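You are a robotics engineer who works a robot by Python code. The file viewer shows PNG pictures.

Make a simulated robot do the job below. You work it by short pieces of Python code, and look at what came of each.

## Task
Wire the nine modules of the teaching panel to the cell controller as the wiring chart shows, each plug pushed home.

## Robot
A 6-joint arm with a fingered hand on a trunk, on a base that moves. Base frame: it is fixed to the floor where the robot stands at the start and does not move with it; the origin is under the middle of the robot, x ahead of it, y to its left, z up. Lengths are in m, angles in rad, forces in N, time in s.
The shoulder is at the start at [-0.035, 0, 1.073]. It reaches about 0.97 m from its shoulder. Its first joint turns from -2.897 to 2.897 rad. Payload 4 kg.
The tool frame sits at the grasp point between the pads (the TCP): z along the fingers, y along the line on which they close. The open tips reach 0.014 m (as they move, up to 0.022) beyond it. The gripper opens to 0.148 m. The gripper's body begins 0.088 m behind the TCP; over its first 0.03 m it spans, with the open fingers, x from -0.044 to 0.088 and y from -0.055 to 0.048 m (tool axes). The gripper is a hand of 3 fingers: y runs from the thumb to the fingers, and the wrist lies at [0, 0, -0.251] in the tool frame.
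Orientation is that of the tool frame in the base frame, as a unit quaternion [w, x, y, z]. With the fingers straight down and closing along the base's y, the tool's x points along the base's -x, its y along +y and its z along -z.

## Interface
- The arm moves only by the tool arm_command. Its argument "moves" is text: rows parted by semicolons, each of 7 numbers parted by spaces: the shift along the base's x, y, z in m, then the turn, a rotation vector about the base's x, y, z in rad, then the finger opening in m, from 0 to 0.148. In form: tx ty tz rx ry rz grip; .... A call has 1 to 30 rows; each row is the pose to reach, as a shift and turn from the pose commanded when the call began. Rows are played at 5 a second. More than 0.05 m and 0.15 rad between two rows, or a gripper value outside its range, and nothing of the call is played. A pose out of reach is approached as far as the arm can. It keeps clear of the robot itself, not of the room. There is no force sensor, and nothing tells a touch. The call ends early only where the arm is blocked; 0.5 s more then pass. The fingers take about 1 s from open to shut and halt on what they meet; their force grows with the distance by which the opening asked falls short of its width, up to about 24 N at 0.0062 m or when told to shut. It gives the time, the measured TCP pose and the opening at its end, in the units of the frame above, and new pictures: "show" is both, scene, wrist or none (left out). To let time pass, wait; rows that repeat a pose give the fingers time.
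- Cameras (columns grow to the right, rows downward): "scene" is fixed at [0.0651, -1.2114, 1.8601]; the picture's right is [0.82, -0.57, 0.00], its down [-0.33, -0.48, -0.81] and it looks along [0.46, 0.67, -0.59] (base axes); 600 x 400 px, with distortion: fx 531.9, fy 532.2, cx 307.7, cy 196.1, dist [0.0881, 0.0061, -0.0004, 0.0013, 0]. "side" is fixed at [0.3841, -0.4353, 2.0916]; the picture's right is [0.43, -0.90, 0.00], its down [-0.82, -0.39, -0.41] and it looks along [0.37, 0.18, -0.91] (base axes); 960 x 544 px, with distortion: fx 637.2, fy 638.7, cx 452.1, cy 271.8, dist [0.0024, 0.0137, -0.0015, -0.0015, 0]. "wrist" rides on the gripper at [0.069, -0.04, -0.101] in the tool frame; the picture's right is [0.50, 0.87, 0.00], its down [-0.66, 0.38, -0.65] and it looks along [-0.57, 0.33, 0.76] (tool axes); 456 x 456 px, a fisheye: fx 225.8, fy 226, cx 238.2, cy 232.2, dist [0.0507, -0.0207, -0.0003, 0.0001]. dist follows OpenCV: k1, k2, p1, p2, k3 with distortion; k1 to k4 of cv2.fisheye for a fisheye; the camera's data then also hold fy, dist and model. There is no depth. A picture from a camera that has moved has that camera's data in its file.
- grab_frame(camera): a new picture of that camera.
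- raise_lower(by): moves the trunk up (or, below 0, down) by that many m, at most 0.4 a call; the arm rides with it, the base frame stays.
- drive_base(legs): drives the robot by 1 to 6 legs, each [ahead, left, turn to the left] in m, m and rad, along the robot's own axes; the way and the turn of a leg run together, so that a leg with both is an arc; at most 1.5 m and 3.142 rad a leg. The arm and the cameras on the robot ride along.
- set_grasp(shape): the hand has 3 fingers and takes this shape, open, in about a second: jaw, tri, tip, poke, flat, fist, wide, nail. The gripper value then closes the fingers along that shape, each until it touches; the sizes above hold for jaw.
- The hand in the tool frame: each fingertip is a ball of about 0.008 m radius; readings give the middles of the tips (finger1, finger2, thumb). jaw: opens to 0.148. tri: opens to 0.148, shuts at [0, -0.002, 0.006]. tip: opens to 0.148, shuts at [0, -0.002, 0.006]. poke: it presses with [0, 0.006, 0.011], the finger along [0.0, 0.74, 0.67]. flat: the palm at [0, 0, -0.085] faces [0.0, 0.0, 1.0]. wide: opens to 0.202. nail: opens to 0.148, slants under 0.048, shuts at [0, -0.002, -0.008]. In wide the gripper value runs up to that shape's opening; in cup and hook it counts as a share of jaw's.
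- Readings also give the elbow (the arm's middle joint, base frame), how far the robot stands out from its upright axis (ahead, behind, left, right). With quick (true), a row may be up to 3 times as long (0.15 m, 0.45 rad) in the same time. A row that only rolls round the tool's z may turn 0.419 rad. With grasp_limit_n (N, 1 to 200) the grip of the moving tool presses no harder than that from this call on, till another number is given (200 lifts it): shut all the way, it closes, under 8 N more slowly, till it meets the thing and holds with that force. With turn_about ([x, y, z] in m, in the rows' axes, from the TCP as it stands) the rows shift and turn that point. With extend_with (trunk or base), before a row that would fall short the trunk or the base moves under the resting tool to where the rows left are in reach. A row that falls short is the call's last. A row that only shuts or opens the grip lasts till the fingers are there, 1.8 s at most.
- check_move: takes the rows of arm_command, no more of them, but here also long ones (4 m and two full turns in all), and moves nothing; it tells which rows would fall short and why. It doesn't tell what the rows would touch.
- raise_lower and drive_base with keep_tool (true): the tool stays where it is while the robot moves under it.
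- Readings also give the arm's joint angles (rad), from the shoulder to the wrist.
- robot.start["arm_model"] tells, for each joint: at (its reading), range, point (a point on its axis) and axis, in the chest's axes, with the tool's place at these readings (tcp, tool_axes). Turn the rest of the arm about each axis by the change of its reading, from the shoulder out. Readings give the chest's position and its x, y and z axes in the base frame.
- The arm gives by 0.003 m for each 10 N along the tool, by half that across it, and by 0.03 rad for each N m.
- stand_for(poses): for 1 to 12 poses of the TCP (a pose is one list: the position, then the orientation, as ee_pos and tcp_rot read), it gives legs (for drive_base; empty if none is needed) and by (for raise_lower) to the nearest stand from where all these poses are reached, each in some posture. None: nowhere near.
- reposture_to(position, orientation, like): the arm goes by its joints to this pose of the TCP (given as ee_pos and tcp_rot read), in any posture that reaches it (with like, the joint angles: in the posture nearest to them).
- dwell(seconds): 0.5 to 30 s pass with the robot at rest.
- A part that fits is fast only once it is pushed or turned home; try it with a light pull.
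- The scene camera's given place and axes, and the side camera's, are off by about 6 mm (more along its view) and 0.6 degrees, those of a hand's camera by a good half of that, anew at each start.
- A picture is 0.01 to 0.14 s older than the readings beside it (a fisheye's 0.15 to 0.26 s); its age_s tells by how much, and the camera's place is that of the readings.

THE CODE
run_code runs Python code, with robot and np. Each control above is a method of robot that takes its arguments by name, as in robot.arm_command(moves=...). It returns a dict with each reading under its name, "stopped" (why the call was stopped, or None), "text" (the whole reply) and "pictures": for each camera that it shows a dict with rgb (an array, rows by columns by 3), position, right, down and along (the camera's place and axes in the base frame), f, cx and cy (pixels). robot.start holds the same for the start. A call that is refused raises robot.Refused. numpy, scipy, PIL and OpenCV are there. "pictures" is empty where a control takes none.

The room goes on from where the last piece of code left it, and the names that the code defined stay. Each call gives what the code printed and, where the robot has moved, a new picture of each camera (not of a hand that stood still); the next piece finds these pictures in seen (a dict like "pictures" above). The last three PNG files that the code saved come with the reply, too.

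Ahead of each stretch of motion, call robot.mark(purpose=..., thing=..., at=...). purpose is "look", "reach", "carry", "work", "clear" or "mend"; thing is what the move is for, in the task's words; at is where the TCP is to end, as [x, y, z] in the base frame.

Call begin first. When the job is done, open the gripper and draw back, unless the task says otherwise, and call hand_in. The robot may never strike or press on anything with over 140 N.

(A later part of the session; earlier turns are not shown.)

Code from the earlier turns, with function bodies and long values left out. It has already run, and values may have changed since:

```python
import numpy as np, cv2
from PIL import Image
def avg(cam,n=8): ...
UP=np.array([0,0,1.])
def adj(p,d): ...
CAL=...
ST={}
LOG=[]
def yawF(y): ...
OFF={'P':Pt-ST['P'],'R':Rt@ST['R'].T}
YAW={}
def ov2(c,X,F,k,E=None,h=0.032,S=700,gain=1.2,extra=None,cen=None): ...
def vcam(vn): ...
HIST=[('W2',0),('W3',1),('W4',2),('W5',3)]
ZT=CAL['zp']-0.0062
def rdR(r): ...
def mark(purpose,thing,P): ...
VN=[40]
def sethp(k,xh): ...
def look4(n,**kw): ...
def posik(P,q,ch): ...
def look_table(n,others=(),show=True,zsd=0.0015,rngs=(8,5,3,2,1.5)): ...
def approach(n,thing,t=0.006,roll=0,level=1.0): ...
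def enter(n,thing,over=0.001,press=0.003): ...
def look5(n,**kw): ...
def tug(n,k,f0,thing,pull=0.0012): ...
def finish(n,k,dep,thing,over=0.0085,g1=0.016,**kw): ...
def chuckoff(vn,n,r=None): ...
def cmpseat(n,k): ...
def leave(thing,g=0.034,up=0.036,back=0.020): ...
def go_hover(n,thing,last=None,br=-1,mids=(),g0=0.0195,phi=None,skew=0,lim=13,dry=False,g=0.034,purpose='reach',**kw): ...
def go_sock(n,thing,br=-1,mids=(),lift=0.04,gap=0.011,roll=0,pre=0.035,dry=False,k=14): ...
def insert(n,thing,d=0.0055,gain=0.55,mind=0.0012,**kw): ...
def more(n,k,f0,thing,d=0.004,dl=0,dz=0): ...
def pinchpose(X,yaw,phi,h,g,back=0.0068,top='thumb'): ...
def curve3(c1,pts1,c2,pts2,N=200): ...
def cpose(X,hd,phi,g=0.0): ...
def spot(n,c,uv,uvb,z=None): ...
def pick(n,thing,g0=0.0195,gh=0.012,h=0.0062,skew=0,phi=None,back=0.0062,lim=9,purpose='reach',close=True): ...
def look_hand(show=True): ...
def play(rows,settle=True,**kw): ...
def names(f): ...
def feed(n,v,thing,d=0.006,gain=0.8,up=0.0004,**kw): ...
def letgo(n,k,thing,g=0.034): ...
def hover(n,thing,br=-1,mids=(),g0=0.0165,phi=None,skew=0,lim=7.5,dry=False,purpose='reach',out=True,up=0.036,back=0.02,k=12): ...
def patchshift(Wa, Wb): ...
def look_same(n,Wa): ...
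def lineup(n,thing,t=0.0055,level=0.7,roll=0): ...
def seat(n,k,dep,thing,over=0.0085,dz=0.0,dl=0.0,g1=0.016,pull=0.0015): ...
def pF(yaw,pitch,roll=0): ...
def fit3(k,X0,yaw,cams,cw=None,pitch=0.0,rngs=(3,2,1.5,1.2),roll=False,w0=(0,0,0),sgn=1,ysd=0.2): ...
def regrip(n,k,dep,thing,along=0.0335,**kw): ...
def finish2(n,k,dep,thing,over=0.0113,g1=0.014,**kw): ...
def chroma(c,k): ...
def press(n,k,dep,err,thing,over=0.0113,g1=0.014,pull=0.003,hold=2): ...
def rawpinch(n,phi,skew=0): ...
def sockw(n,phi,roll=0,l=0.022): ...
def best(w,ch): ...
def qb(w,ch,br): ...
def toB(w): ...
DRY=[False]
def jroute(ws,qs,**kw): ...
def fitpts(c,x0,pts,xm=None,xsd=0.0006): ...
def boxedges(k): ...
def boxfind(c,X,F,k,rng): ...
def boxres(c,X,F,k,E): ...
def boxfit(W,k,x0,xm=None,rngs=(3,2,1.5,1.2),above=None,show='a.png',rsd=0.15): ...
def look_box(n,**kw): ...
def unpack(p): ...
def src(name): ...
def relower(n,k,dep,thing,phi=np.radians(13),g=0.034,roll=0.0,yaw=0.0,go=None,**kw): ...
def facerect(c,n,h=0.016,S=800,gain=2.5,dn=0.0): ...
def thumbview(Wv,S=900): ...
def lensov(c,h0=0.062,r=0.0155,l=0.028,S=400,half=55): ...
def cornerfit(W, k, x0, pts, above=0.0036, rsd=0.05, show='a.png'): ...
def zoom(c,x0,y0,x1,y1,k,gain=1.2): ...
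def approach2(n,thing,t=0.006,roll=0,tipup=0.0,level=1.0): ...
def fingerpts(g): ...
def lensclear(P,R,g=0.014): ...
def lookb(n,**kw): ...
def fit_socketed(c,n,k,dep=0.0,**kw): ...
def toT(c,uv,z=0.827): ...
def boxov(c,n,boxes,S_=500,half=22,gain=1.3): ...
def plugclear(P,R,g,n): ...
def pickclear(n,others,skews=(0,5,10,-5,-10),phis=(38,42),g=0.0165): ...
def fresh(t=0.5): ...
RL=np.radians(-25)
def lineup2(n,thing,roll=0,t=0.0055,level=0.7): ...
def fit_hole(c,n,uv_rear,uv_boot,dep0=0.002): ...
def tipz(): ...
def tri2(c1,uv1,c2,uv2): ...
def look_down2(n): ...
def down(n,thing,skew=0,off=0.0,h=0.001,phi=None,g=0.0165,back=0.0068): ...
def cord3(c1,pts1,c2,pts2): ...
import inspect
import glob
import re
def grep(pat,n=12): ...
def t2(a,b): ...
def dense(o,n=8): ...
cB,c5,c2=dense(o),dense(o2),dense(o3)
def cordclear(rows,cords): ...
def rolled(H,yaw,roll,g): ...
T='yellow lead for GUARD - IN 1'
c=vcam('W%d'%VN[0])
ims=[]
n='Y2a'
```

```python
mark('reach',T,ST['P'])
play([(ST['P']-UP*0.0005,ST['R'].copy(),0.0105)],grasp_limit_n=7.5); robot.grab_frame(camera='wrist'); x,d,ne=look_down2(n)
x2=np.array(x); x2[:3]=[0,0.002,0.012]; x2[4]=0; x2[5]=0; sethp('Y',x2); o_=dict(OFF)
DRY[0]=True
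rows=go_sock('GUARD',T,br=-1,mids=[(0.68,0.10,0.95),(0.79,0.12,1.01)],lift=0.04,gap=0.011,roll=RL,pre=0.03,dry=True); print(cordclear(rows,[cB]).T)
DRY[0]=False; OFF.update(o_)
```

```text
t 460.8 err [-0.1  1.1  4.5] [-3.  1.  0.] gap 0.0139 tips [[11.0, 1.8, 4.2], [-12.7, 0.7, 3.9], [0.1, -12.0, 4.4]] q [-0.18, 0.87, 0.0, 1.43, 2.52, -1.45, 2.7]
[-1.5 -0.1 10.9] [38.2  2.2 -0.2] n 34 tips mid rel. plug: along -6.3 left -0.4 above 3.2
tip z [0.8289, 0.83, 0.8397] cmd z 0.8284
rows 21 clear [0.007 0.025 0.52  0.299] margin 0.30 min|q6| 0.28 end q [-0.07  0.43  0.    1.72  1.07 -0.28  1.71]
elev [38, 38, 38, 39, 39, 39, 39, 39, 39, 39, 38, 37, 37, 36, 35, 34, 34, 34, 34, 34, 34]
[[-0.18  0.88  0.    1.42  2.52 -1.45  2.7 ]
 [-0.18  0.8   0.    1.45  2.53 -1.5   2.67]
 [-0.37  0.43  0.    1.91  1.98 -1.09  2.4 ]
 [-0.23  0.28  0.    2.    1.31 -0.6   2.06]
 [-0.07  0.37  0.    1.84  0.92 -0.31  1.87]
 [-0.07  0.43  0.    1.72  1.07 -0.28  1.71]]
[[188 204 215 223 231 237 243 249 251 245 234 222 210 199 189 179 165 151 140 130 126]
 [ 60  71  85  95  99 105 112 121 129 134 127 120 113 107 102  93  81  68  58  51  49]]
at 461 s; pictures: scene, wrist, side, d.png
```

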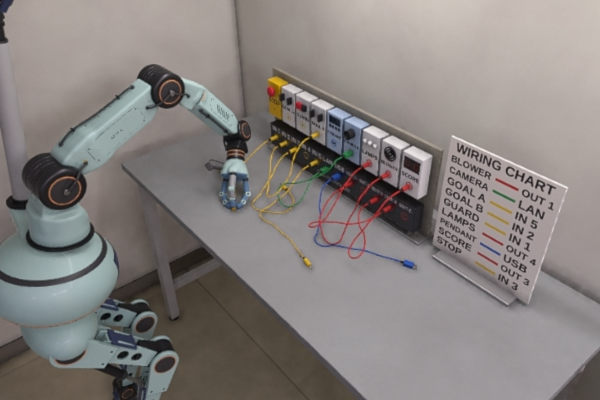

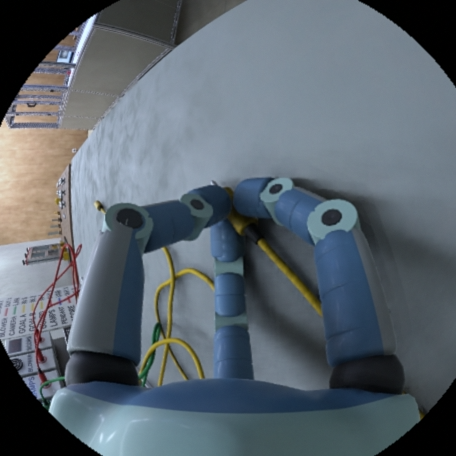

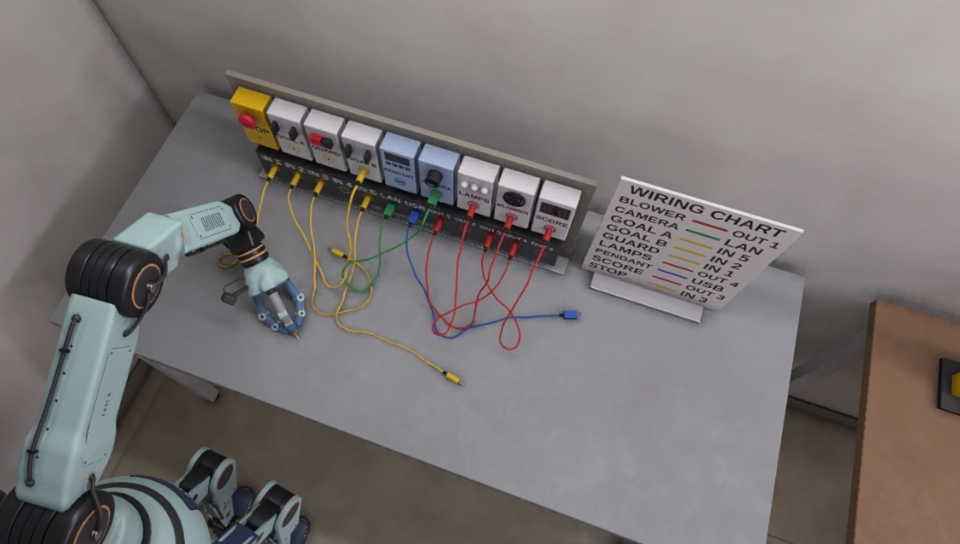

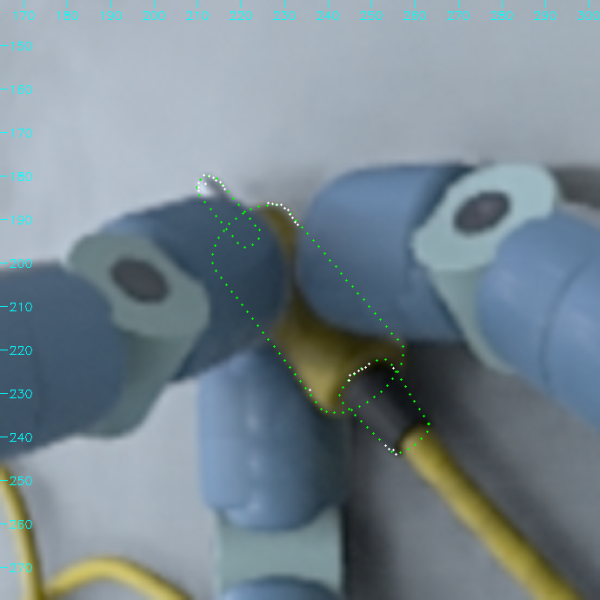

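```python
go_sock('GUARD',T,br=-1,mids=[(0.68,0.10,0.95),(0.79,0.12,1.01)],lift=0.04,gap=0.011,roll=RL,pre=0.03); fresh(); e=look4('GUARD'); print(e)
```

```text
rows 21 clear [0.007 0.025 0.52  0.299] margin 0.30 min|q6| 0.28 end q [-0.07  0.43  0.    1.72  1.07 -0.28  1.71]
elev [38, 38, 38, 39, 39, 39, 39, 39, 39, 39, 38, 37, 37, 36, 35, 34, 34, 34, 34, 34, 34]
t 465.5 err [ 1.1  0.8 -0.1] [-4.  3.  6.] gap 0.0103 tips [[10.7, 5.7, 5.9], [-11.7, 7.1, 5.8], [0.1, -12.4, 5.6]] q [-0.07, 0.43, 0.0, 1.72, 1.07, -0.28, 1.7]
true-cmd mm [-1.1 -0.2  0.1] mrad [-1.5  5.9  4.8]
Traceback (most recent call last):
  File "code103", line 7, in look4
    e=look3(nv(),n,**kw); x=HP['x']; print('tips mid rel. plug: along %.1f left %.1f above %.1f'%tuple(handF(x[3:]).T@(m-x[:3])*1000)); return e
  File "code65", line 4, in look3
    return look_sock(vn,n,xm=HP['xm'],y0=HP['y0'],**kw)
  File "code47", line 10, in look_sock
    kw.setdefault('ysd',0.3); kw.setdefault('use',(0,2)); xx=fh(W,**kw); e=tiperr(n,Pt,Rt); t_,F_=tip_hand(); SK,ex,en=panel_pts(CAL['panel'])
                                                             ~~^^^^^^^^
  File "code39", line 3, in fh
    x,E,_=fit_hand(W,HP['k'],HP['x'],**kw); HP['x']=x; HP['E']=E; return x
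          ~~~~~~~~^^^^^^^^^^^^^^^^^^^^^^^^
numpy.linalg.LinAlgError: Singular matrix
at 466 s; pictures: scene, wrist, side
```

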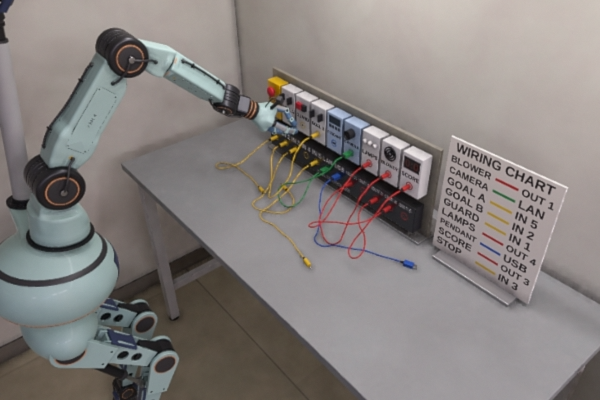

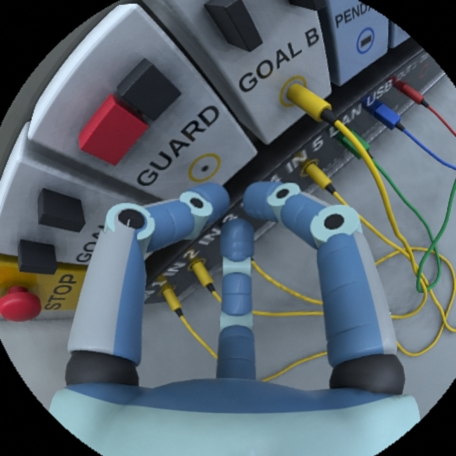

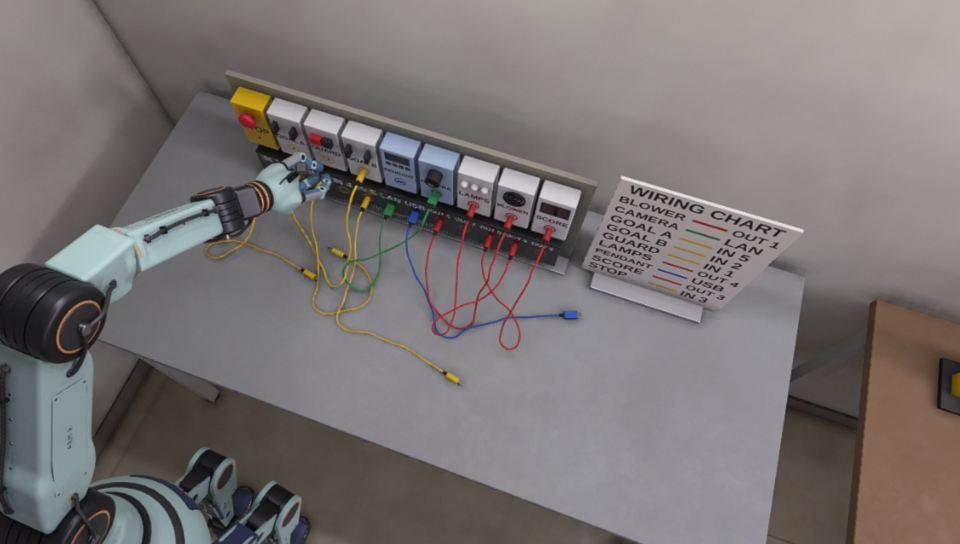

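```python
S=adj(avg('side',8),CAL['S']); C=adj(avg('scene',8),CAL['C'])
Image.fromarray(zoom(S,195,190,395,345,5)).save('a.png'); Image.fromarray(zoom(C,210,135,320,230,8)).save('b.png')
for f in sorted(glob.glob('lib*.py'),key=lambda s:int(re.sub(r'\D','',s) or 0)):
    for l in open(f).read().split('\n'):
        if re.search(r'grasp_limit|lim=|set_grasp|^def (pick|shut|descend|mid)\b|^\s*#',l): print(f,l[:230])
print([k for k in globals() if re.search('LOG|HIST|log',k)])
```

```text
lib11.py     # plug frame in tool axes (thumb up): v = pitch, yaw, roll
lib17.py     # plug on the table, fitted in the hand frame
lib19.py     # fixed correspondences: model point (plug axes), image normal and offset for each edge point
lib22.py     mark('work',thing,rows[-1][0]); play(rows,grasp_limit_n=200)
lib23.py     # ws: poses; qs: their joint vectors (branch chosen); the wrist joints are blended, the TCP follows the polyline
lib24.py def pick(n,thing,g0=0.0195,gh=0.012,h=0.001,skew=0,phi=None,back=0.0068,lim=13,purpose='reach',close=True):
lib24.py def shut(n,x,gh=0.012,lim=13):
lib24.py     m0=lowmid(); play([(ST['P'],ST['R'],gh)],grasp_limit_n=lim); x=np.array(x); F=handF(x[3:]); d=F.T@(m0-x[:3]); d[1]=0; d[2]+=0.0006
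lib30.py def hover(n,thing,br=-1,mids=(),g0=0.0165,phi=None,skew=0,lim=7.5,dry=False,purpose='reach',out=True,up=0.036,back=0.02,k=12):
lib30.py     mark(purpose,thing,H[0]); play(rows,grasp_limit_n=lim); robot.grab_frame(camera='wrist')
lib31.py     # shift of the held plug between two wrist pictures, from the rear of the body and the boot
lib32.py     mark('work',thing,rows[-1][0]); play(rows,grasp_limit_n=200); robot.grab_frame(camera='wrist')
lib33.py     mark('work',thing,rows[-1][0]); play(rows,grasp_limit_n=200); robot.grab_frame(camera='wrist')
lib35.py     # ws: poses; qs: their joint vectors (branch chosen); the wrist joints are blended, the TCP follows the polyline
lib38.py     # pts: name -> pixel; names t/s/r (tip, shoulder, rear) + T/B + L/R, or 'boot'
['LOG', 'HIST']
at 466 s; pictures: a.png, b.png
```

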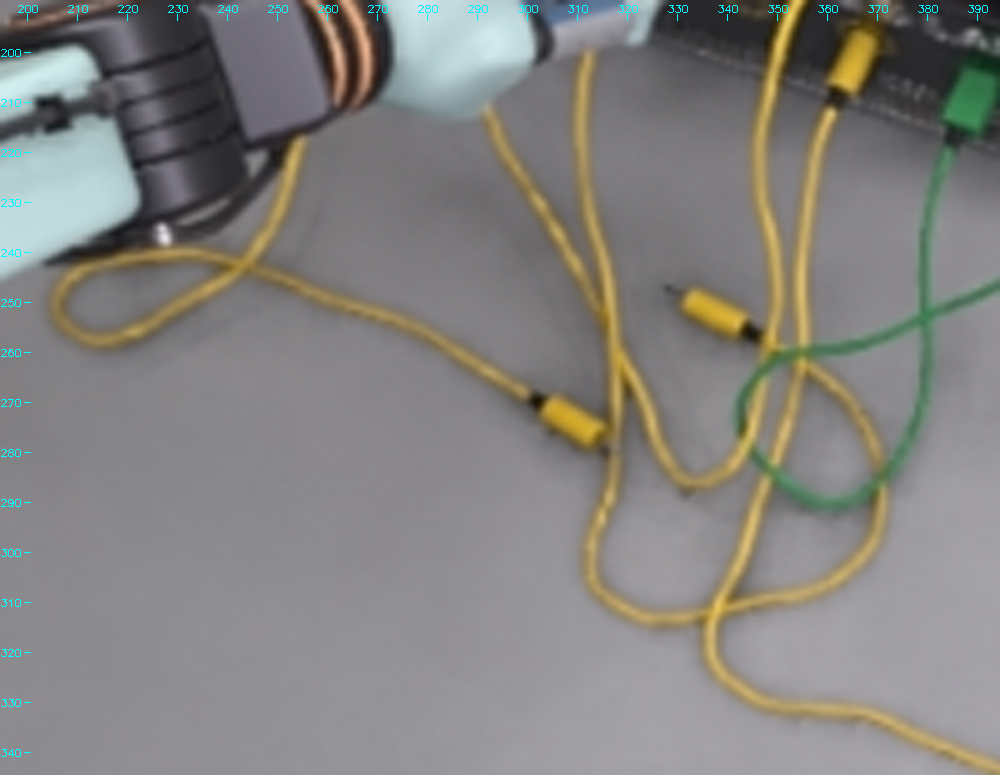

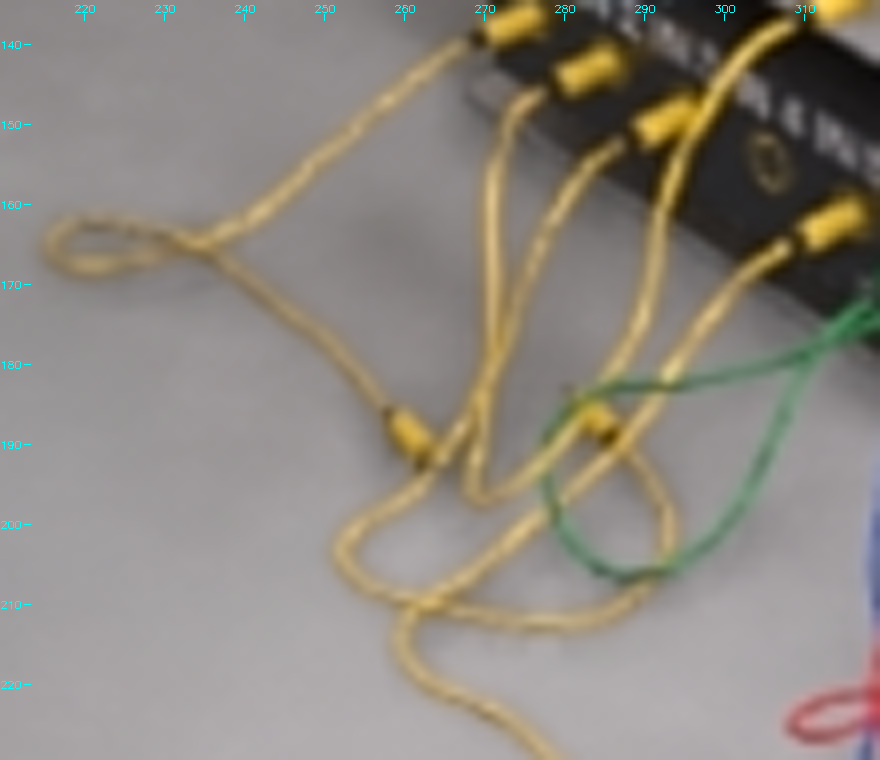

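```python
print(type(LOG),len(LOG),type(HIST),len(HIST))
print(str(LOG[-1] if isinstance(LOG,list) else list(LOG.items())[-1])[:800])
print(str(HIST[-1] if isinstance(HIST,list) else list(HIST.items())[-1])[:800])
src('play'); src('pick'); src('shut')
```

```text
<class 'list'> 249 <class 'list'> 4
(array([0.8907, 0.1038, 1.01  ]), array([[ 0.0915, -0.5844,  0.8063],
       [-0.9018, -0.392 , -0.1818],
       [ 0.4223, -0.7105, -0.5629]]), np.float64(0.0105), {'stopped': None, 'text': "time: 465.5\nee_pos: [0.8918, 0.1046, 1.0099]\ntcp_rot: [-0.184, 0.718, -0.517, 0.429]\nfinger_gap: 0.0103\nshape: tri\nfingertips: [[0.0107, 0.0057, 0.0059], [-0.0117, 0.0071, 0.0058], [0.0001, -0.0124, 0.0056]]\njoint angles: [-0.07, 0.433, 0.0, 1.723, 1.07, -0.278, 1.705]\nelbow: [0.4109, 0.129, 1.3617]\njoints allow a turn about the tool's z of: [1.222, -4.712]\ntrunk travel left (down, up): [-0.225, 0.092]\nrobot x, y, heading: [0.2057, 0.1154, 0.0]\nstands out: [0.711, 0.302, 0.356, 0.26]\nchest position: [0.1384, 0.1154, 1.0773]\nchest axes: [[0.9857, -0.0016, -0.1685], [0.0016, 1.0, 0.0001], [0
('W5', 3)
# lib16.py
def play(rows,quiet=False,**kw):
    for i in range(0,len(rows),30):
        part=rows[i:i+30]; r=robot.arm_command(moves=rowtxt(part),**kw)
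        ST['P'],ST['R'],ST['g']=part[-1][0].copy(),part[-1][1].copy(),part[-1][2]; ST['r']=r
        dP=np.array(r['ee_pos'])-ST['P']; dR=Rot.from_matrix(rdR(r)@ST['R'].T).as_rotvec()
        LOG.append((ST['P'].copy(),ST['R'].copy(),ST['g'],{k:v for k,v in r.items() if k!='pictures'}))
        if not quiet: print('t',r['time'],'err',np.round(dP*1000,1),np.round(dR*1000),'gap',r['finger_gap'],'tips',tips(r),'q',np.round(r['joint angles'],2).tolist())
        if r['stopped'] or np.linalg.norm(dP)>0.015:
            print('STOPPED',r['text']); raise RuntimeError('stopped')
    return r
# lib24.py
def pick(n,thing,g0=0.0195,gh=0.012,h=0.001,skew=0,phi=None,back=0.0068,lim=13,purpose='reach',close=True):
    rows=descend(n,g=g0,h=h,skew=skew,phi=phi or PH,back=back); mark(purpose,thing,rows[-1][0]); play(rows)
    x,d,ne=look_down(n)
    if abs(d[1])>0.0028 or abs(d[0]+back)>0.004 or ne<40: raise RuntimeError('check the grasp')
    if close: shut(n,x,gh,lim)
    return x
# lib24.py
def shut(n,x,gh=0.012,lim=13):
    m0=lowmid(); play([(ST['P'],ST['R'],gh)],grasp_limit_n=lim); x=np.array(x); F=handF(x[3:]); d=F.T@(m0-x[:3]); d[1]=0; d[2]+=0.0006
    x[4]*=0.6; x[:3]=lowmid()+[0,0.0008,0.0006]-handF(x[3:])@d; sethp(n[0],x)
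at 466 s; pictures: none, as the robot has not moved
```

```python
def row(i):
    P,R,g,r=LOG[i]; t=np.array(r['fingertips'])*1e3; e=np.array(r['ee_pos']); Rr=rdR(r); z=(e+t/1e3@Rr.T)[:,2]
    return '%3d t%6.1f %s ask %4.1f gap %4.1f z%.3f ez %4.1f el %2.0f sep %4.1f y %4.1f %4.1f th %5.1f tz %3.1f %3.1f %3.1f wz %.1f %.1f'%(i,r['time'],r['shape'],g*1e3,r['finger_gap']*1e3,e[2],(e[2]-P[2])*1e3,np.degrees(-np.arcsin(Rr[2,2])),t[0,0]-t[1,0],t[0,1],t[1,1],t[2,1],*t[:,2],(z[0]-ZT)*1e3,(z[1]-ZT)*1e3)
show=set()
for i in range(1,len(LOG)):
    if LOG[i][3]['ee_pos'][2]<0.85 and LOG[i][2]<LOG[i-1][2]-0.001 and LOG[i][2]<0.0162: show|={i-1,i,i+1,i+2,i+3}
last=-5
for i in sorted(show):
    if i<len(LOG):
        if i!=last+1: print()
        print(row(i)); last=i
```

```text
61.3 tri ask  0.0 gap  0.0 z0.883 ez  1.7 el 50 sep 15.8 y  5.4  5.0 th -10.4 tz 6.7 6.5 7.1 wz 53.2 53.6

 97 t 172.6 tri ask 19.5 gap 20.5 z0.837 ez  3.5 el 38 sep 29.5 y  5.6  5.5 th -17.9 tz 5.4 5.3 5.6 wz 8.1 8.3
 98 t 173.3 tri ask 12.0 gap 14.7 z0.835 ez  1.3 el 38 sep 23.1 y  3.8  2.7 th  -8.3 tz 4.3 3.4 3.1 wz 8.0 9.4
 99 t 174.8 tri ask 12.0 gap 13.8 z0.876 ez  2.4 el 38 sep 13.7 y  3.3  3.7 th  -6.5 tz 1.9 1.6 2.1 wz 51.0 50.9
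100 t 175.6 tri ask 20.5 gap 20.0 z0.861 ez  3.2 el 38 sep 32.2 y  8.9  8.8 th -18.2 tz 6.0 6.6 5.7 wz 28.8 28.6
101 t 177.1 tri ask 20.5 gap 20.2 z0.838 ez  3.1 el 38 sep 31.6 y  6.8  6.8 th -18.2 tz 5.6 4.9 5.7 wz 8.0 8.6
102 t 178.0 tri ask 16.0 gap 17.2 z0.836 ez  1.0 el 38 sep 24.1 y  4.3  5.3 th -12.6 tz 4.3 3.4 4.3 wz 8.7 8.5
103 t 181.8 tri ask 12.0 gap 11.5 z1.011 ez -0.1 el 38 sep 23.6 y  7.1  6.2 th -13.9 tz 6.4 5.8 6.5 wz 180.8 182.1
104 t 184.7 tri ask 16.5 gap 15.1 z0.858 ez  1.0 el 38 sep 28.1 y  7.8  8.1 th -16.2 tz 6.5 5.9 5.6 wz 26.9 27.1
105 t 186.2 tri ask 16.5 gap 16.6 z0.834 ez  5.1 el 38 sep 27.5 y  3.1  3.6 th -16.2 tz 4.0 4.2 5.6 wz 8.3 7.9
106 t 186.9 tri ask 10.0 gap 15.0 z0.833 ez  3.5 el 38 sep 24.4 y  1.9  1.9 th -10.8 tz 4.1 3.9 3.9 wz 7.7 7.8
107 t 188.1 tri ask 10.0 gap 13.2 z0.878 ez  4.1 el 38 sep 24.4 y  3.1  2.6 th  -8.6 tz 3.3 4.1 3.3 wz 52.8 52.7
108 t 191.0 tri ask 10.0 gap 14.7 z1.014 ez  3.7 el 36 sep 24.2 y  4.1  3.6 th  -8.5 tz 4.1 3.9 3.1 wz 187.7 188.2
109 t 191.8 tri ask 10.0 gap 14.2 z1.016 ez  2.7 el 38 sep 24.2 y  4.1  3.6 th  -8.5 tz 4.1 3.9 3.1 wz 189.7 190.3

118 t 205.2 tri ask 16.5 gap 16.4 z0.834 ez  5.6 el 38 sep 28.4 y  3.1  3.5 th -15.6 tz 5.3 4.2 6.6 wz 7.1 7.6
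119 t 206.1 tri ask 10.5 gap 15.0 z0.832 ez  4.0 el 38 sep 24.2 y  1.1  1.7 th -10.9 tz 4.6 4.8 3.9 wz 7.5 7.0
120 t 210.0 tri ask 10.5 gap 12.6 z1.013 ez  2.2 el 38 sep 24.0 y  3.0  2.8 th  -7.4 tz 5.0 4.8 3.8 wz 186.9 187.2
121 t 210.8 tri ask 10.5 gap 12.7 z1.016 ez  2.2 el 38 sep 23.5 y  2.7  4.1 th  -7.4 tz 3.7 3.5 3.8 wz 190.9 190.1
122 t 211.9 tri ask 10.5 gap 13.7 z1.014 ez  3.2 el 38 sep 23.0 y  4.8  4.1 th  -8.3 tz 4.4 3.5 3.1 wz 186.3 187.5

132 t 230.7 tri ask 16.5 gap 16.4 z0.834 ez  4.1 el 32 sep 27.0 y  3.6  3.7 th -17.0 tz 4.9 5.9 6.0 wz 7.8 7.0
133 t 231.8 tri ask 11.0 gap 14.0 z0.834 ez  4.2 el 32 sep 24.1 y  1.3  1.7 th  -9.9 tz 3.7 4.6 3.5 wz 10.5 9.5
134 t 236.7 tri ask 11.0 gap 14.1 z0.903 ez  1.0 el 34 sep 22.6 y  3.2  3.1 th  -7.9 tz 3.6 3.3 2.9 wz 77.0 77.2
135 t 239.1 tri ask 11.0 gap 14.0 z0.908 ez  3.1 el 37 sep 22.6 y  3.2  3.1 th  -7.9 tz 3.6 3.3 2.9 wz 82.3 82.6
136 t 240.1 tri ask 11.0 gap 14.1 z0.902 ez  2.3 el 37 sep 23.5 y  4.6  3.1 th  -8.7 tz 4.3 3.3 1.7 wz 75.1 76.9

143 t 254.9 tri ask 22.0 gap 21.6 z0.836 ez  4.3 el 38 sep 32.9 y  5.7  5.6 th -18.5 tz 4.7 5.0 5.8 wz 7.7 7.5
144 t 255.7 tri ask 16.0 gap 18.7 z0.835 ez  3.1 el 38 sep 28.3 y  4.7  4.5 th -10.0 tz 3.6 4.1 2.6 wz 7.9 7.8
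145 t 259.0 tri ask 16.0 gap 18.5 z0.951 ez 46.9 el 54 sep 28.3 y  4.7  4.5 th -10.0 tz 3.6 4.1 2.6 wz 124.3 124.2
146 t 261.0 tri ask 16.0 gap 18.5 z0.903 ez -0.7 el 39 sep 28.3 y  4.7  4.5 th -10.0 tz 3.6 4.1 2.6 wz 76.5 76.5
147 t 261.7 tri ask 16.0 gap 19.1 z0.907 ez -0.4 el 40 sep 28.3 y  4.7  4.5 th -10.0 tz 3.6 4.1 2.6 wz 79.9 79.8

159 t 288.6 tri ask 22.0 gap 20.9 z0.835 ez  3.1 el 36 sep 31.4 y  4.2  3.5 th -19.3 tz 4.6 4.0 6.0 wz 7.5 8.5
160 t 289.7 tri ask 16.0 gap 17.3 z0.833 ez  1.5 el 36 sep 28.3 y  1.9  1.5 th -11.1 tz 4.0 4.2 4.4 wz 8.1 8.4
161 t 293.3 tri ask 16.0 gap 15.3 z0.900 ez  0.4 el 37 sep 28.3 y  8.2  8.3 th -15.7 tz 5.5 5.9 5.7 wz 69.3 69.0
162 t 293.9 tri ask 11.5 gap 13.7 z0.900 ez  0.5 el 37 sep 28.4 y  5.0  4.1 th  -8.9 tz 4.7 4.9 2.8 wz 72.4 73.1
163 t 295.6 tri ask 11.5 gap 13.5 z0.911 ez -0.1 el 52 sep 28.4 y  5.0  4.1 th  -7.8 tz 4.7 4.9 3.3 wz 84.0 83.4

173 t 312.6 tri ask 22.0 gap 21.9 z0.836 ez  1.2 el 31 sep 32.3 y  5.6  5.7 th -19.4 tz 5.3 4.8 6.5 wz 7.7 7.9
174 t 313.5 tri ask 11.5 gap 13.3 z0.837 ez  1.6 el 31 sep 28.8 y  4.0  4.3 th  -8.3 tz 5.0 4.7 2.6 wz 9.7 9.5
175 t 320.3 tri ask 11.5 gap 11.5 z1.012 ez  0.5 el 31 sep 25.7 y  7.0  7.6 th -15.0 tz 6.3 5.5 6.0 wz 182.0 181.7
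176 t 320.8 tri ask 11.5 gap 11.5 z1.012 ez  0.2 el 31 sep 25.7 y  7.0  7.6 th -15.0 tz 6.3 5.5 6.0 wz 181.8 181.3
177 t 321.3 tri ask  8.0 gap 11.3 z1.012 ez  0.2 el 31 sep 28.1 y  5.0  4.1 th  -8.5 tz 5.5 5.5 3.3 wz 183.9 184.3

187 t 338.4 tri ask 16.5 gap 16.1 z0.834 ez  2.1 el 38 sep 28.9 y  3.6  3.9 th -15.7 tz 5.7 4.3 6.3 wz 7.0 7.8
188 t 339.1 tri ask 10.5 gap 16.0 z0.832 ez -0.2 el 38 sep 24.3 y  1.9  2.3 th -10.8 tz 4.1 4.4 2.6 wz 7.1 6.7
189 t 343.5 tri ask 10.5 gap 14.8 z1.011 ez -1.4 el 39 sep 23.3 y  2.6  1.9 th  -8.8 tz 4.4 4.8 2.7 wz 185.6 186.1
190 t 344.7 tri ask 10.5 gap 14.8 z1.017 ez -0.2 el 40 sep 23.3 y  2.6  1.9 th  -8.8 tz 4.4 4.8 2.7 wz 191.4 191.8
191 t 346.2 tri ask 10.5 gap 14.7 z1.012 ez -0.6 el 40 sep 24.4 y  3.5  3.7 th  -8.3 tz 3.6 5.2 1.9 wz 186.3 185.3

201 t 365.2 tri ask 16.5 gap 16.2 z0.838 ez  3.4 el 42 sep 28.4 y  4.7  3.9 th -16.8 tz 4.5 4.4 6.2 wz 10.6 11.4
202 t 366.6 tri ask 10.5 gap 14.7 z0.835 ez  1.0 el 42 sep 25.2 y  4.1  0.7 th  -8.6 tz 3.8 4.0 2.6 wz 8.1 10.6
203 t 372.0 tri ask 10.5 gap 12.8 z0.902 ez  1.5 el 35 sep 23.0 y  4.4  2.9 th  -7.9 tz 5.9 5.2 2.8 wz 79.5 71.2
204 t 373.7 tri ask 10.5 gap 12.5 z0.905 ez  0.7 el 36 sep 22.0 y  3.8  3.1 th  -7.9 tz 4.3 4.1 2.8 wz 83.9 75.2
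205 t 376.5 tri ask 10.5 gap 13.0 z0.900 ez -0.0 el 37 sep 19.8 y  3.7  4.0 th  -7.7 tz 3.6 4.3 1.6 wz 79.0 69.9

213 t 392.7 tri ask 16.5 gap 16.4 z0.836 ez  1.8 el 38 sep 27.5 y  4.8  3.9 th -17.0 tz 5.0 5.1 6.4 wz 7.8 8.3
214 t 393.9 tri ask 10.5 gap 14.0 z0.834 ez  0.8 el 38 sep 22.6 y  3.9  3.4 th  -9.8 tz 3.7 4.0 3.6 wz 7.6 7.7
215 t 398.8 tri ask 10.5 gap 10.6 z0.900 ez -1.3 el 37 sep 23.7 y  6.6  8.0 th -12.2 tz 5.9 6.1 5.9 wz 76.6 65.4
216 t 401.0 tri ask 17.5 gap 17.5 z0.856 ez -1.0 el 38 sep 28.3 y  8.0  8.2 th -17.0 tz 5.4 6.0 6.7 wz 25.6 25.1
217 t 403.0 tri ask 17.5 gap 17.1 z0.835 ez  2.3 el 38 sep 27.9 y  4.4  4.8 th -17.0 tz 5.5 5.2 6.7 wz 6.9 6.8
218 t 404.3 tri ask 10.5 gap 15.2 z0.833 ez  0.2 el 38 sep 23.6 y  3.9  3.0 th -10.2 tz 4.0 4.8 2.4 wz 6.1 6.4
219 t 405.9 tri ask 10.5 gap 14.1 z0.900 ez -1.1 el 33 sep 23.6 y  3.9  3.0 th  -9.7 tz 4.0 4.8 3.4 wz 78.7 69.0
220 t 407.4 tri ask 10.5 gap 15.1 z0.906 ez -0.9 el 30 sep 23.6 y  3.9  3.0 th  -9.7 tz 4.0 4.8 3.4 wz 85.0 75.3
221 t 408.9 tri ask 10.5 gap 14.6 z0.900 ez -1.8 el 30 sep 23.9 y  3.7  4.0 th  -9.7 tz 4.3 3.6 3.4 wz 79.0 69.0

230 t 427.0 tri ask 16.5 gap 17.9 z0.834 ez  1.5 el 38 sep 27.7 y  4.0  3.6 th -16.4 tz 5.4 4.9 5.9 wz 6.6 7.1
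231 t 427.9 tri ask 10.5 gap 16.4 z0.834 ez  3.1 el 38 sep 23.2 y  1.2  1.7 th -11.0 tz 3.0 4.0 3.0 wz 10.4 9.3
232 t 431.7 tri ask 10.5 gap 13.6 z0.901 ez  0.7 el 37 sep 23.7 y  2.2  4.1 th  -7.3 tz 4.1 3.7 3.5 wz 81.4 70.3
233 t 434.1 tri ask 10.5 gap 10.4 z0.906 ez  1.1 el 41 sep 22.1 y  7.3  6.5 th -13.2 tz 6.1 5.6 5.6 wz 81.6 72.9
234 t 437.0 tri ask 16.5 gap 15.7 z0.855 ez -0.4 el 37 sep 28.1 y  8.0  8.5 th -15.6 tz 5.5 5.9 6.2 wz 28.3 21.0
235 t 439.2 tri ask 16.5 gap 16.8 z0.836 ez  5.1 el 38 sep 28.2 y  4.0  3.9 th -15.6 tz 5.3 4.8 6.2 wz 8.7 9.0
236 t 440.3 tri ask 10.5 gap 15.6 z0.832 ez  1.7 el 38 sep 24.6 y  2.0  2.0 th -11.0 tz 3.7 3.7 4.8 wz 7.0 7.0
237 t 443.6 tri ask 10.5 gap 14.3 z0.899 ez -0.6 el 34 sep 23.3 y  2.8  3.2 th  -7.6 tz 4.2 3.3 3.4 wz 79.0 69.4
238 t 444.8 tri ask 10.5 gap 14.3 z0.905 ez -0.2 el 34 sep 23.3 y  2.8  3.2 th  -7.6 tz 4.2 3.3 3.4 wz 85.3 75.7
239 t 446.3 tri ask 10.5 gap 14.2 z0.903 ez  0.6 el 34 sep 23.1 y  4.7  4.1 th  -6.9 tz 3.1 4.1 1.7 wz 82.0 72.2

246 t 459.9 tri ask 16.5 gap 14.7 z0.833 ez  4.3 el 38 sep 26.2 y  2.7  2.3 th -16.9 tz 4.8 5.3 6.0 wz 7.1 7.3
247 t 460.8 tri ask 10.5 gap 13.9 z0.833 ez  4.5 el 38 sep 23.7 y  1.8  0.7 th -12.0 tz 4.2 3.9 4.4 wz 7.9 9.1
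248 t 465.5 tri ask 10.5 gap 10.3 z1.010 ez -0.1 el 34 sep 22.4 y  5.7  7.1 th -12.4 tz 5.9 5.8 5.6 wz 186.2 175.7
at 466 s; pictures: none, as the robot has not moved
```

```python
for i in range(0,97):
    P,R,g,r=LOG[i]
    try: print(row(i)[:125], 'top',np.round(-(rdR(r)[2,:2]),1))
    except Exception as e: print(i,e)
```

```text
l 13 sep 20.2 y  5.3  6.1 th -11.3 tz 3.5 3.2 3.2 wz 69.8 69.1 top [-0.  1.]
 35 t  68.3 tri ask  0.0 gap 18.8 z0.897 ez  2.7 el 13 sep 20.2 y  5.3  6.1 th -10.5 tz 3.5 3.2 1.5 wz 69.7 69.0 top [-0.  1.]
 36 t  68.8 tri ask  0.0 gap 18.3 z0.896 ez  2.1 el 13 sep 20.2 y  5.3  6.1 th -11.3 tz 3.5 3.2 3.3 wz 69.4 68.7 top [0. 1.]
 37 t  70.0 tri ask 34.0 gap 34.4 z0.897 ez  2.8 el 13 sep 41.7 y 12.6 12.3 th -24.0 tz 5.6 5.8 6.1 wz 62.5 62.8 top [0. 1.]
 38 t  75.5 tri ask 18.5 gap 19.7 z0.862 ez  2.1 el 38 sep 30.8 y  9.0  9.9 th -17.9 tz 6.3 6.7 5.9 wz 51.5 30.5 top [-0.7 -0.4]
 39 t  76.6 tri ask 18.5 gap 19.2 z0.837 ez  7.2 el 38 sep 28.1 y  9.0  8.8 th -13.7 tz 6.3 4.3 4.2 wz 26.2 8.0 top [-0.7 -0.4]
 40 t  77.5 tri ask 12.0 gap 18.0 z0.834 ez  4.3 el 38 sep 14.7 y  2.9  9.0 th -11.9 tz 1.5 4.3 3.4 wz 16.9 7.5 top [-0.7 -0.4]
 41 t  80.8 tri ask 12.0 gap 15.8 z0.902 ez  0.6 el 37 sep 15.8 y  2.0  8.1 th -12.5 tz 0.9 4.5 5.3 wz 84.8 73.9 top [-0.7 -0.4]
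 42 t  81.8 tri ask 12.0 gap 15.4 z0.907 ez  1.8 el 37 sep 18.7 y  4.4  7.1 th -12.5 tz 2.1 5.3 5.3 wz 91.1 77.2 top [-0.7 -0.4]
 43 t  83.1 tri ask 12.0 gap 12.9 z0.909 ez  2.5 el 37 sep 13.4 y  4.1  4.3 th  -9.8 tz 2.7 2.0 4.1 wz 92.3 83.5 top [-0.7 -0.4]
 44 t  85.3 tri ask 20.5 gap 20.3 z0.861 ez  1.6 el 38 sep 31.5 y  8.4  8.8 th -18.9 tz 5.4 6.0 6.3 wz 51.3 29.5 top [-0.7 -0.4]
 45 t  86.5 tri ask 20.5 gap 20.8 z0.838 ez  6.6 el 38 sep 30.0 y  8.4 10.5 th -15.1 tz 5.4 5.9 5.5 wz 27.9 7.9 top [-0.7 -0.4]
 46 t  87.4 tri ask 16.5 gap 16.6 z0.837 ez  5.5 el 38 sep 11.0 y  2.0  8.5 th -11.8 tz 0.4 3.1 3.8 wz 19.5 12.9 top [-0.7 -0.4]
 47 t  88.1 tri ask 16.5 gap 16.1 z0.837 ez  5.5 el 38 sep 19.3 y  5.2  9.8 th -11.8 tz 3.2 4.1 3.8 wz 23.2 11.4 top [-0.7 -0.4]
 48 t  90.4 tri ask 10.0 gap 14.2 z0.903 ez  1.9 el 38 sep 19.2 y  4.3  8.8 th -13.7 tz 4.3 5.5 5.9 wz 87.3 75.1 top [-0.7 -0.4]
 49 t  91.3 tri ask 10.0 gap 13.3 z0.906 ez  1.9 el 42 sep 16.6 y  4.3  7.4 th -11.7 tz 4.3 4.1 4.3 wz 89.2 80.0 top [-0.6 -0.4]
 50 t  95.3 tri ask 18.5 gap 19.1 z0.861 ez  2.3 el 38 sep 29.0 y  8.6  8.6 th -16.9 tz 6.3 5.9 6.4 wz 29.5 29.9 top [0.  0.8]
 51 t  96.6 tri ask 18.5 gap 19.3 z0.835 ez  8.4 el 38 sep 26.8 y  3.4  4.0 th -16.9 tz 3.8 3.5 6.4 wz 9.4 9.2 top [0.  0.8]
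 52 t  97.5 tri ask 12.0 gap 15.2 z0.832 ez  4.5 el 38 sep 22.8 y  2.4  2.9 th -10.3 tz 2.9 3.1 4.7 wz 6.8 6.5 top [0.  0.8]
 53 t  99.0 tri ask 12.0 gap 15.3 z0.901 ez  2.7 el 38 sep 24.1 y  2.8  2.3 th  -8.5 tz 3.8 3.7 2.5 wz 75.2 75.9 top [0.  0.8]
 54 t  99.9 tri ask 12.0 gap 14.7 z0.904 ez  2.0 el 36 sep 22.7 y  2.7  3.1 th  -8.0 tz 3.4 4.2 1.8 wz 78.5 77.9 top [0.  0.8]
 55 t 100.8 tri ask 12.0 gap 15.2 z0.902 ez  2.1 el 36 sep 22.7 y  2.7  3.1 th  -7.2 tz 3.4 4.2 2.6 wz 76.6 76.0 top [0.  0.8]
 56 t 101.7 tri ask 12.0 gap 15.2 z0.904 ez  2.8 el 36 sep 22.8 y  2.7  4.8 th  -7.2 tz 3.4 3.7 2.6 wz 78.9 77.2 top [0.  0.8]
 57 t 104.1 tri ask 34.0 gap 34.9 z0.896 ez  2.4 el 13 sep 41.7 y 11.7 11.7 th -28.0 tz 5.4 5.9 7.3 wz 61.9 62.1 top [0. 1.]
 58 t 106.1 tri ask  0.0 gap 17.0 z0.896 ez  2.2 el 13 sep 18.2 y  6.3  6.2 th -11.1 tz 2.8 2.9 3.0 wz 68.0 68.1 top [0. 1.]
 59 t 106.6 tri ask  0.0 gap 16.8 z0.896 ez  2.4 el 13 sep 20.0 y  6.3  6.4 th -11.7 tz 2.8 3.5 4.9 wz 68.2 68.0 top [0. 1.]
 60 t 107.7 tri ask 34.0 gap 34.8 z0.895 ez  1.9 el 13 sep 42.5 y 11.8 11.7 th -25.3 tz 6.3 5.8 4.6 wz 61.5 61.9 top [0. 1.]
 61 t 111.2 tri ask 19.5 gap 19.1 z0.862 ez  2.9 el 38 sep 31.9 y  9.2  9.4 th -18.2 tz 5.7 6.7 6.3 wz 29.8 29.0 top [-0.   0.8]
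 62 t 112.5 tri ask 19.5 gap 19.4 z0.836 ez  8.2 el 38 sep 29.9 y  4.4  4.5 th -18.2 tz 3.1 4.7 6.3 wz 9.3 8.2 top [-0.   0.8]
 63 t 113.6 tri ask 12.0 gap 16.3 z0.833 ez  5.3 el 38 sep 22.9 y  1.7  1.8 th  -9.2 tz 2.5 2.6 2.8 wz 8.9 8.7 top [-0.   0.8]
 64 t 116.5 tri ask 12.0 gap 15.3 z1.011 ez  1.1 el 37 sep 22.4 y  2.6  3.4 th  -7.5 tz 2.6 2.9 2.5 wz 186.1 185.3 top [0.  0.8]
 65 t 117.5 tri ask 12.0 gap 15.3 z1.015 ez  2.3 el 34 sep 22.4 y  2.6  3.4 th  -8.2 tz 2.6 2.9 2.9 wz 190.8 190.0 top [0.  0.8]
 66 t 118.6 tri ask 12.0 gap 14.4 z1.011 ez  2.1 el 35 sep 22.2 y  4.0  3.5 th  -8.2 tz 2.9 2.7 2.9 wz 185.0 185.6 top [0.  0.8]
 67 t 119.7 tri ask 12.0 gap 16.3 z1.013 ez  2.5 el 35 sep 22.2 y  4.0  3.5 th  -5.6 tz 2.9 2.7 1.0 wz 187.5 188.1 top [0.  0.8]
 68 t 122.1 tri ask 34.0 gap 33.4 z1.004 ez  2.1 el 13 sep 43.7 y 11.7 12.6 th -25.2 tz 7.0 5.2 6.5 wz 172.5 168.3 top [-0.1  1. ]
 69 t 124.5 tri ask  0.0 gap  8.2 z1.006 ez  4.6 el 13 sep 18.9 y  7.1  6.4 th -10.1 tz 6.0 5.3 5.6 wz 177.9 177.2 top [-0.1  1. ]
 70 t 125.0 tri ask  0.0 gap  7.7 z1.006 ez  3.9 el 13 sep 19.1 y  6.0  4.5 th -11.1 tz 5.7 5.0 4.6 wz 178.3 178.3 top [-0.1  1. ]
 71 t 125.9 tri ask  0.0 gap  8.3 z1.005 ez  2.1 el 13 sep 18.7 y  6.4  6.1 th -10.4 tz 5.4 4.5 4.7 wz 177.5 176.4 top [-0.1  1. ]
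 72 t 126.4 tri ask  0.0 gap  7.8 z1.006 ez  3.4 el 13 sep 18.8 y  6.2  4.6 th -10.9 tz 5.9 4.8 5.0 wz 178.9 179.1 top [-0.1  1. ]
 73 t 127.5 tri ask 34.0 gap 35.8 z1.004 ez  1.1 el 13 sep 43.6 y 13.3 11.3 th -26.6 tz 6.2 6.3 4.8 wz 170.6 168.9 top [-0.1  1. ]
 74 t 130.9 tri ask 19.5 gap 20.0 z0.857 ez -1.0 el 38 sep 30.9 y  9.1  9.6 th -18.2 tz 5.5 6.0 5.9 wz 25.1 24.4 top [-0.   0.8]
 75 t 132.2 tri ask 19.5 gap 20.5 z0.832 ez  5.7 el 38 sep 29.8 y  1.5  2.2 th -18.2 tz 4.4 4.1 5.9 wz 7.1 6.9 top [0.  0.8]
 76 t 132.9 tri ask 12.0 gap 16.4 z0.831 ez  4.5 el 38 sep 22.6 y -0.3  0.5 th -11.8 tz 2.3 4.5 3.8 wz 8.7 6.7 top [0.  0.8]
 77 t 136.3 tri ask 12.0 gap 14.5 z0.900 ez  1.0 el 38 sep 22.2 y  2.4  2.0 th  -7.7 tz 2.5 3.8 2.3 wz 76.1 75.7 top [0.  0.8]
 78 t 137.2 tri ask 12.0 gap 14.3 z0.907 ez  1.4 el 35 sep 21.6 y  2.4  2.1 th  -7.7 tz 2.5 3.3 2.3 wz 82.5 82.4 top [0.  0.8]
 79 t 138.3 tri ask 12.0 gap 15.2 z0.904 ez  2.0 el 35 sep 21.6 y  2.4  2.1 th  -6.9 tz 2.5 3.3 0.4 wz 79.4 79.4 top [0.  0.8]
 80 t 139.4 tri ask 12.0 gap 14.8 z0.905 ez  3.3 el 35 sep 21.7 y  3.4  3.4 th  -6.9 tz 3.1 4.0 1.7 wz 79.9 79.6 top [0.  0.8]
 81 t 141.9 tri ask 34.0 gap 35.2 z0.896 ez  2.8 el 13 sep 41.2 y 12.4 12.1 th -27.5 tz 5.9 5.9 6.1 wz 61.4 61.8 top [0. 1.]
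 82 t 144.0 tri ask  0.0 gap  9.7 z0.897 ez  3.6 el 13 sep 20.0 y  7.2  4.2 th  -9.8 tz 5.8 3.1 4.6 wz 67.8 71.4 top [0. 1.]
 83 t 144.5 tri ask  0.0 gap  9.8 z0.896 ez  1.9 el 13 sep 17.8 y  7.4  5.1 th  -9.8 tz 4.9 4.1 4.6 wz 66.7 69.2 top [0. 1.]
 84 t 145.0 tri ask  0.0 gap  9.9 z0.896 ez  2.1 el 13 sep 18.0 y  7.4  6.0 th  -9.8 tz 4.9 3.8 4.6 wz 67.0 68.6 top [-0.  1.]
 85 t 145.7 tri ask  0.0 gap  9.1 z0.898 ez  4.2 el 13 sep 18.7 y  7.4  4.7 th  -9.8 tz 4.9 4.7 4.6 wz 69.1 71.7 top [-0.  1.]
 86 t 146.8 tri ask 34.0 gap 36.0 z0.896 ez  1.6 el 13 sep 43.6 y 13.4 12.7 th -24.8 tz 6.2 5.9 6.0 wz 60.3 61.1 top [0. 1.]
 87 t 150.8 tri ask 19.5 gap 19.4 z0.859 ez  1.8 el 38 sep 29.3 y  9.5  8.2 th -17.5 tz 5.4 5.7 5.3 wz 27.7 28.5 top [-0.   0.8]
 88 t 152.1 tri ask 19.5 gap 19.2 z0.836 ez  5.4 el 38 sep 30.8 y  4.1  4.6 th -17.5 tz 4.6 5.0 5.3 wz 9.6 8.4 top [-0.   0.8]
 89 t 153.0 tri ask 12.0 gap 14.9 z0.834 ez  2.6 el 38 sep 23.0 y  3.3  2.0 th  -8.1 tz 3.8 3.5 3.8 wz 7.9 8.6 top [-0.   0.8]
 90 t 157.2 tri ask 12.0 gap 12.9 z1.012 ez  0.6 el 38 sep 24.2 y  6.4  6.6 th -13.8 tz 5.3 6.2 6.1 wz 182.9 181.7 top [-0.   0.8]
 91 t 159.3 tri ask 32.0 gap 33.4 z0.925 ez  0.6 el 50 sep 42.3 y 12.5 12.3 th -23.8 tz 5.6 6.0 5.7 wz 91.4 91.2 top [-0.   0.6]
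 92 t 161.3 tri ask  0.0 gap  0.0 z0.883 ez  1.7 el 50 sep 15.8 y  5.4  5.0 th -10.4 tz 6.7 6.5 7.1 wz 53.2 53.6 top [-0.   0.6]
 93 t 164.0 tri ask  0.0 gap  0.0 z0.979 ez  2.6 el 50 sep 13.0 y  2.0  2.4 th  -7.9 tz 7.6 7.0 7.9 wz 150.6 150.7 top [-0.   0.6]
 94 t 165.8 tri ask  0.0 gap  0.0 z1.043 ez  1.6 el 50 sep 13.0 y  2.0  2.4 th  -7.9 tz 7.6 7.0 7.9 wz 214.6 214.7 top [-0.   0.6]
 95 t 169.6 tri ask 30.0 gap 30.7 z0.851 ez  2.1 el 46 sep 41.4 y 11.6 12.1 th -22.7 tz 6.3 6.4 6.2 wz 17.4 16.8 top [-0.   0.7]
 96 t 171.3 tri ask 19.5 gap 19.8 z0.859 ez  1.5 el 38 sep 27.6 y  7.5  8.0 th -17.9 tz 4.6 5.2 5.6 wz 29.4 28.7 top [0.  0.8]
at 466 s; pictures: none, as the robot has not moved
```

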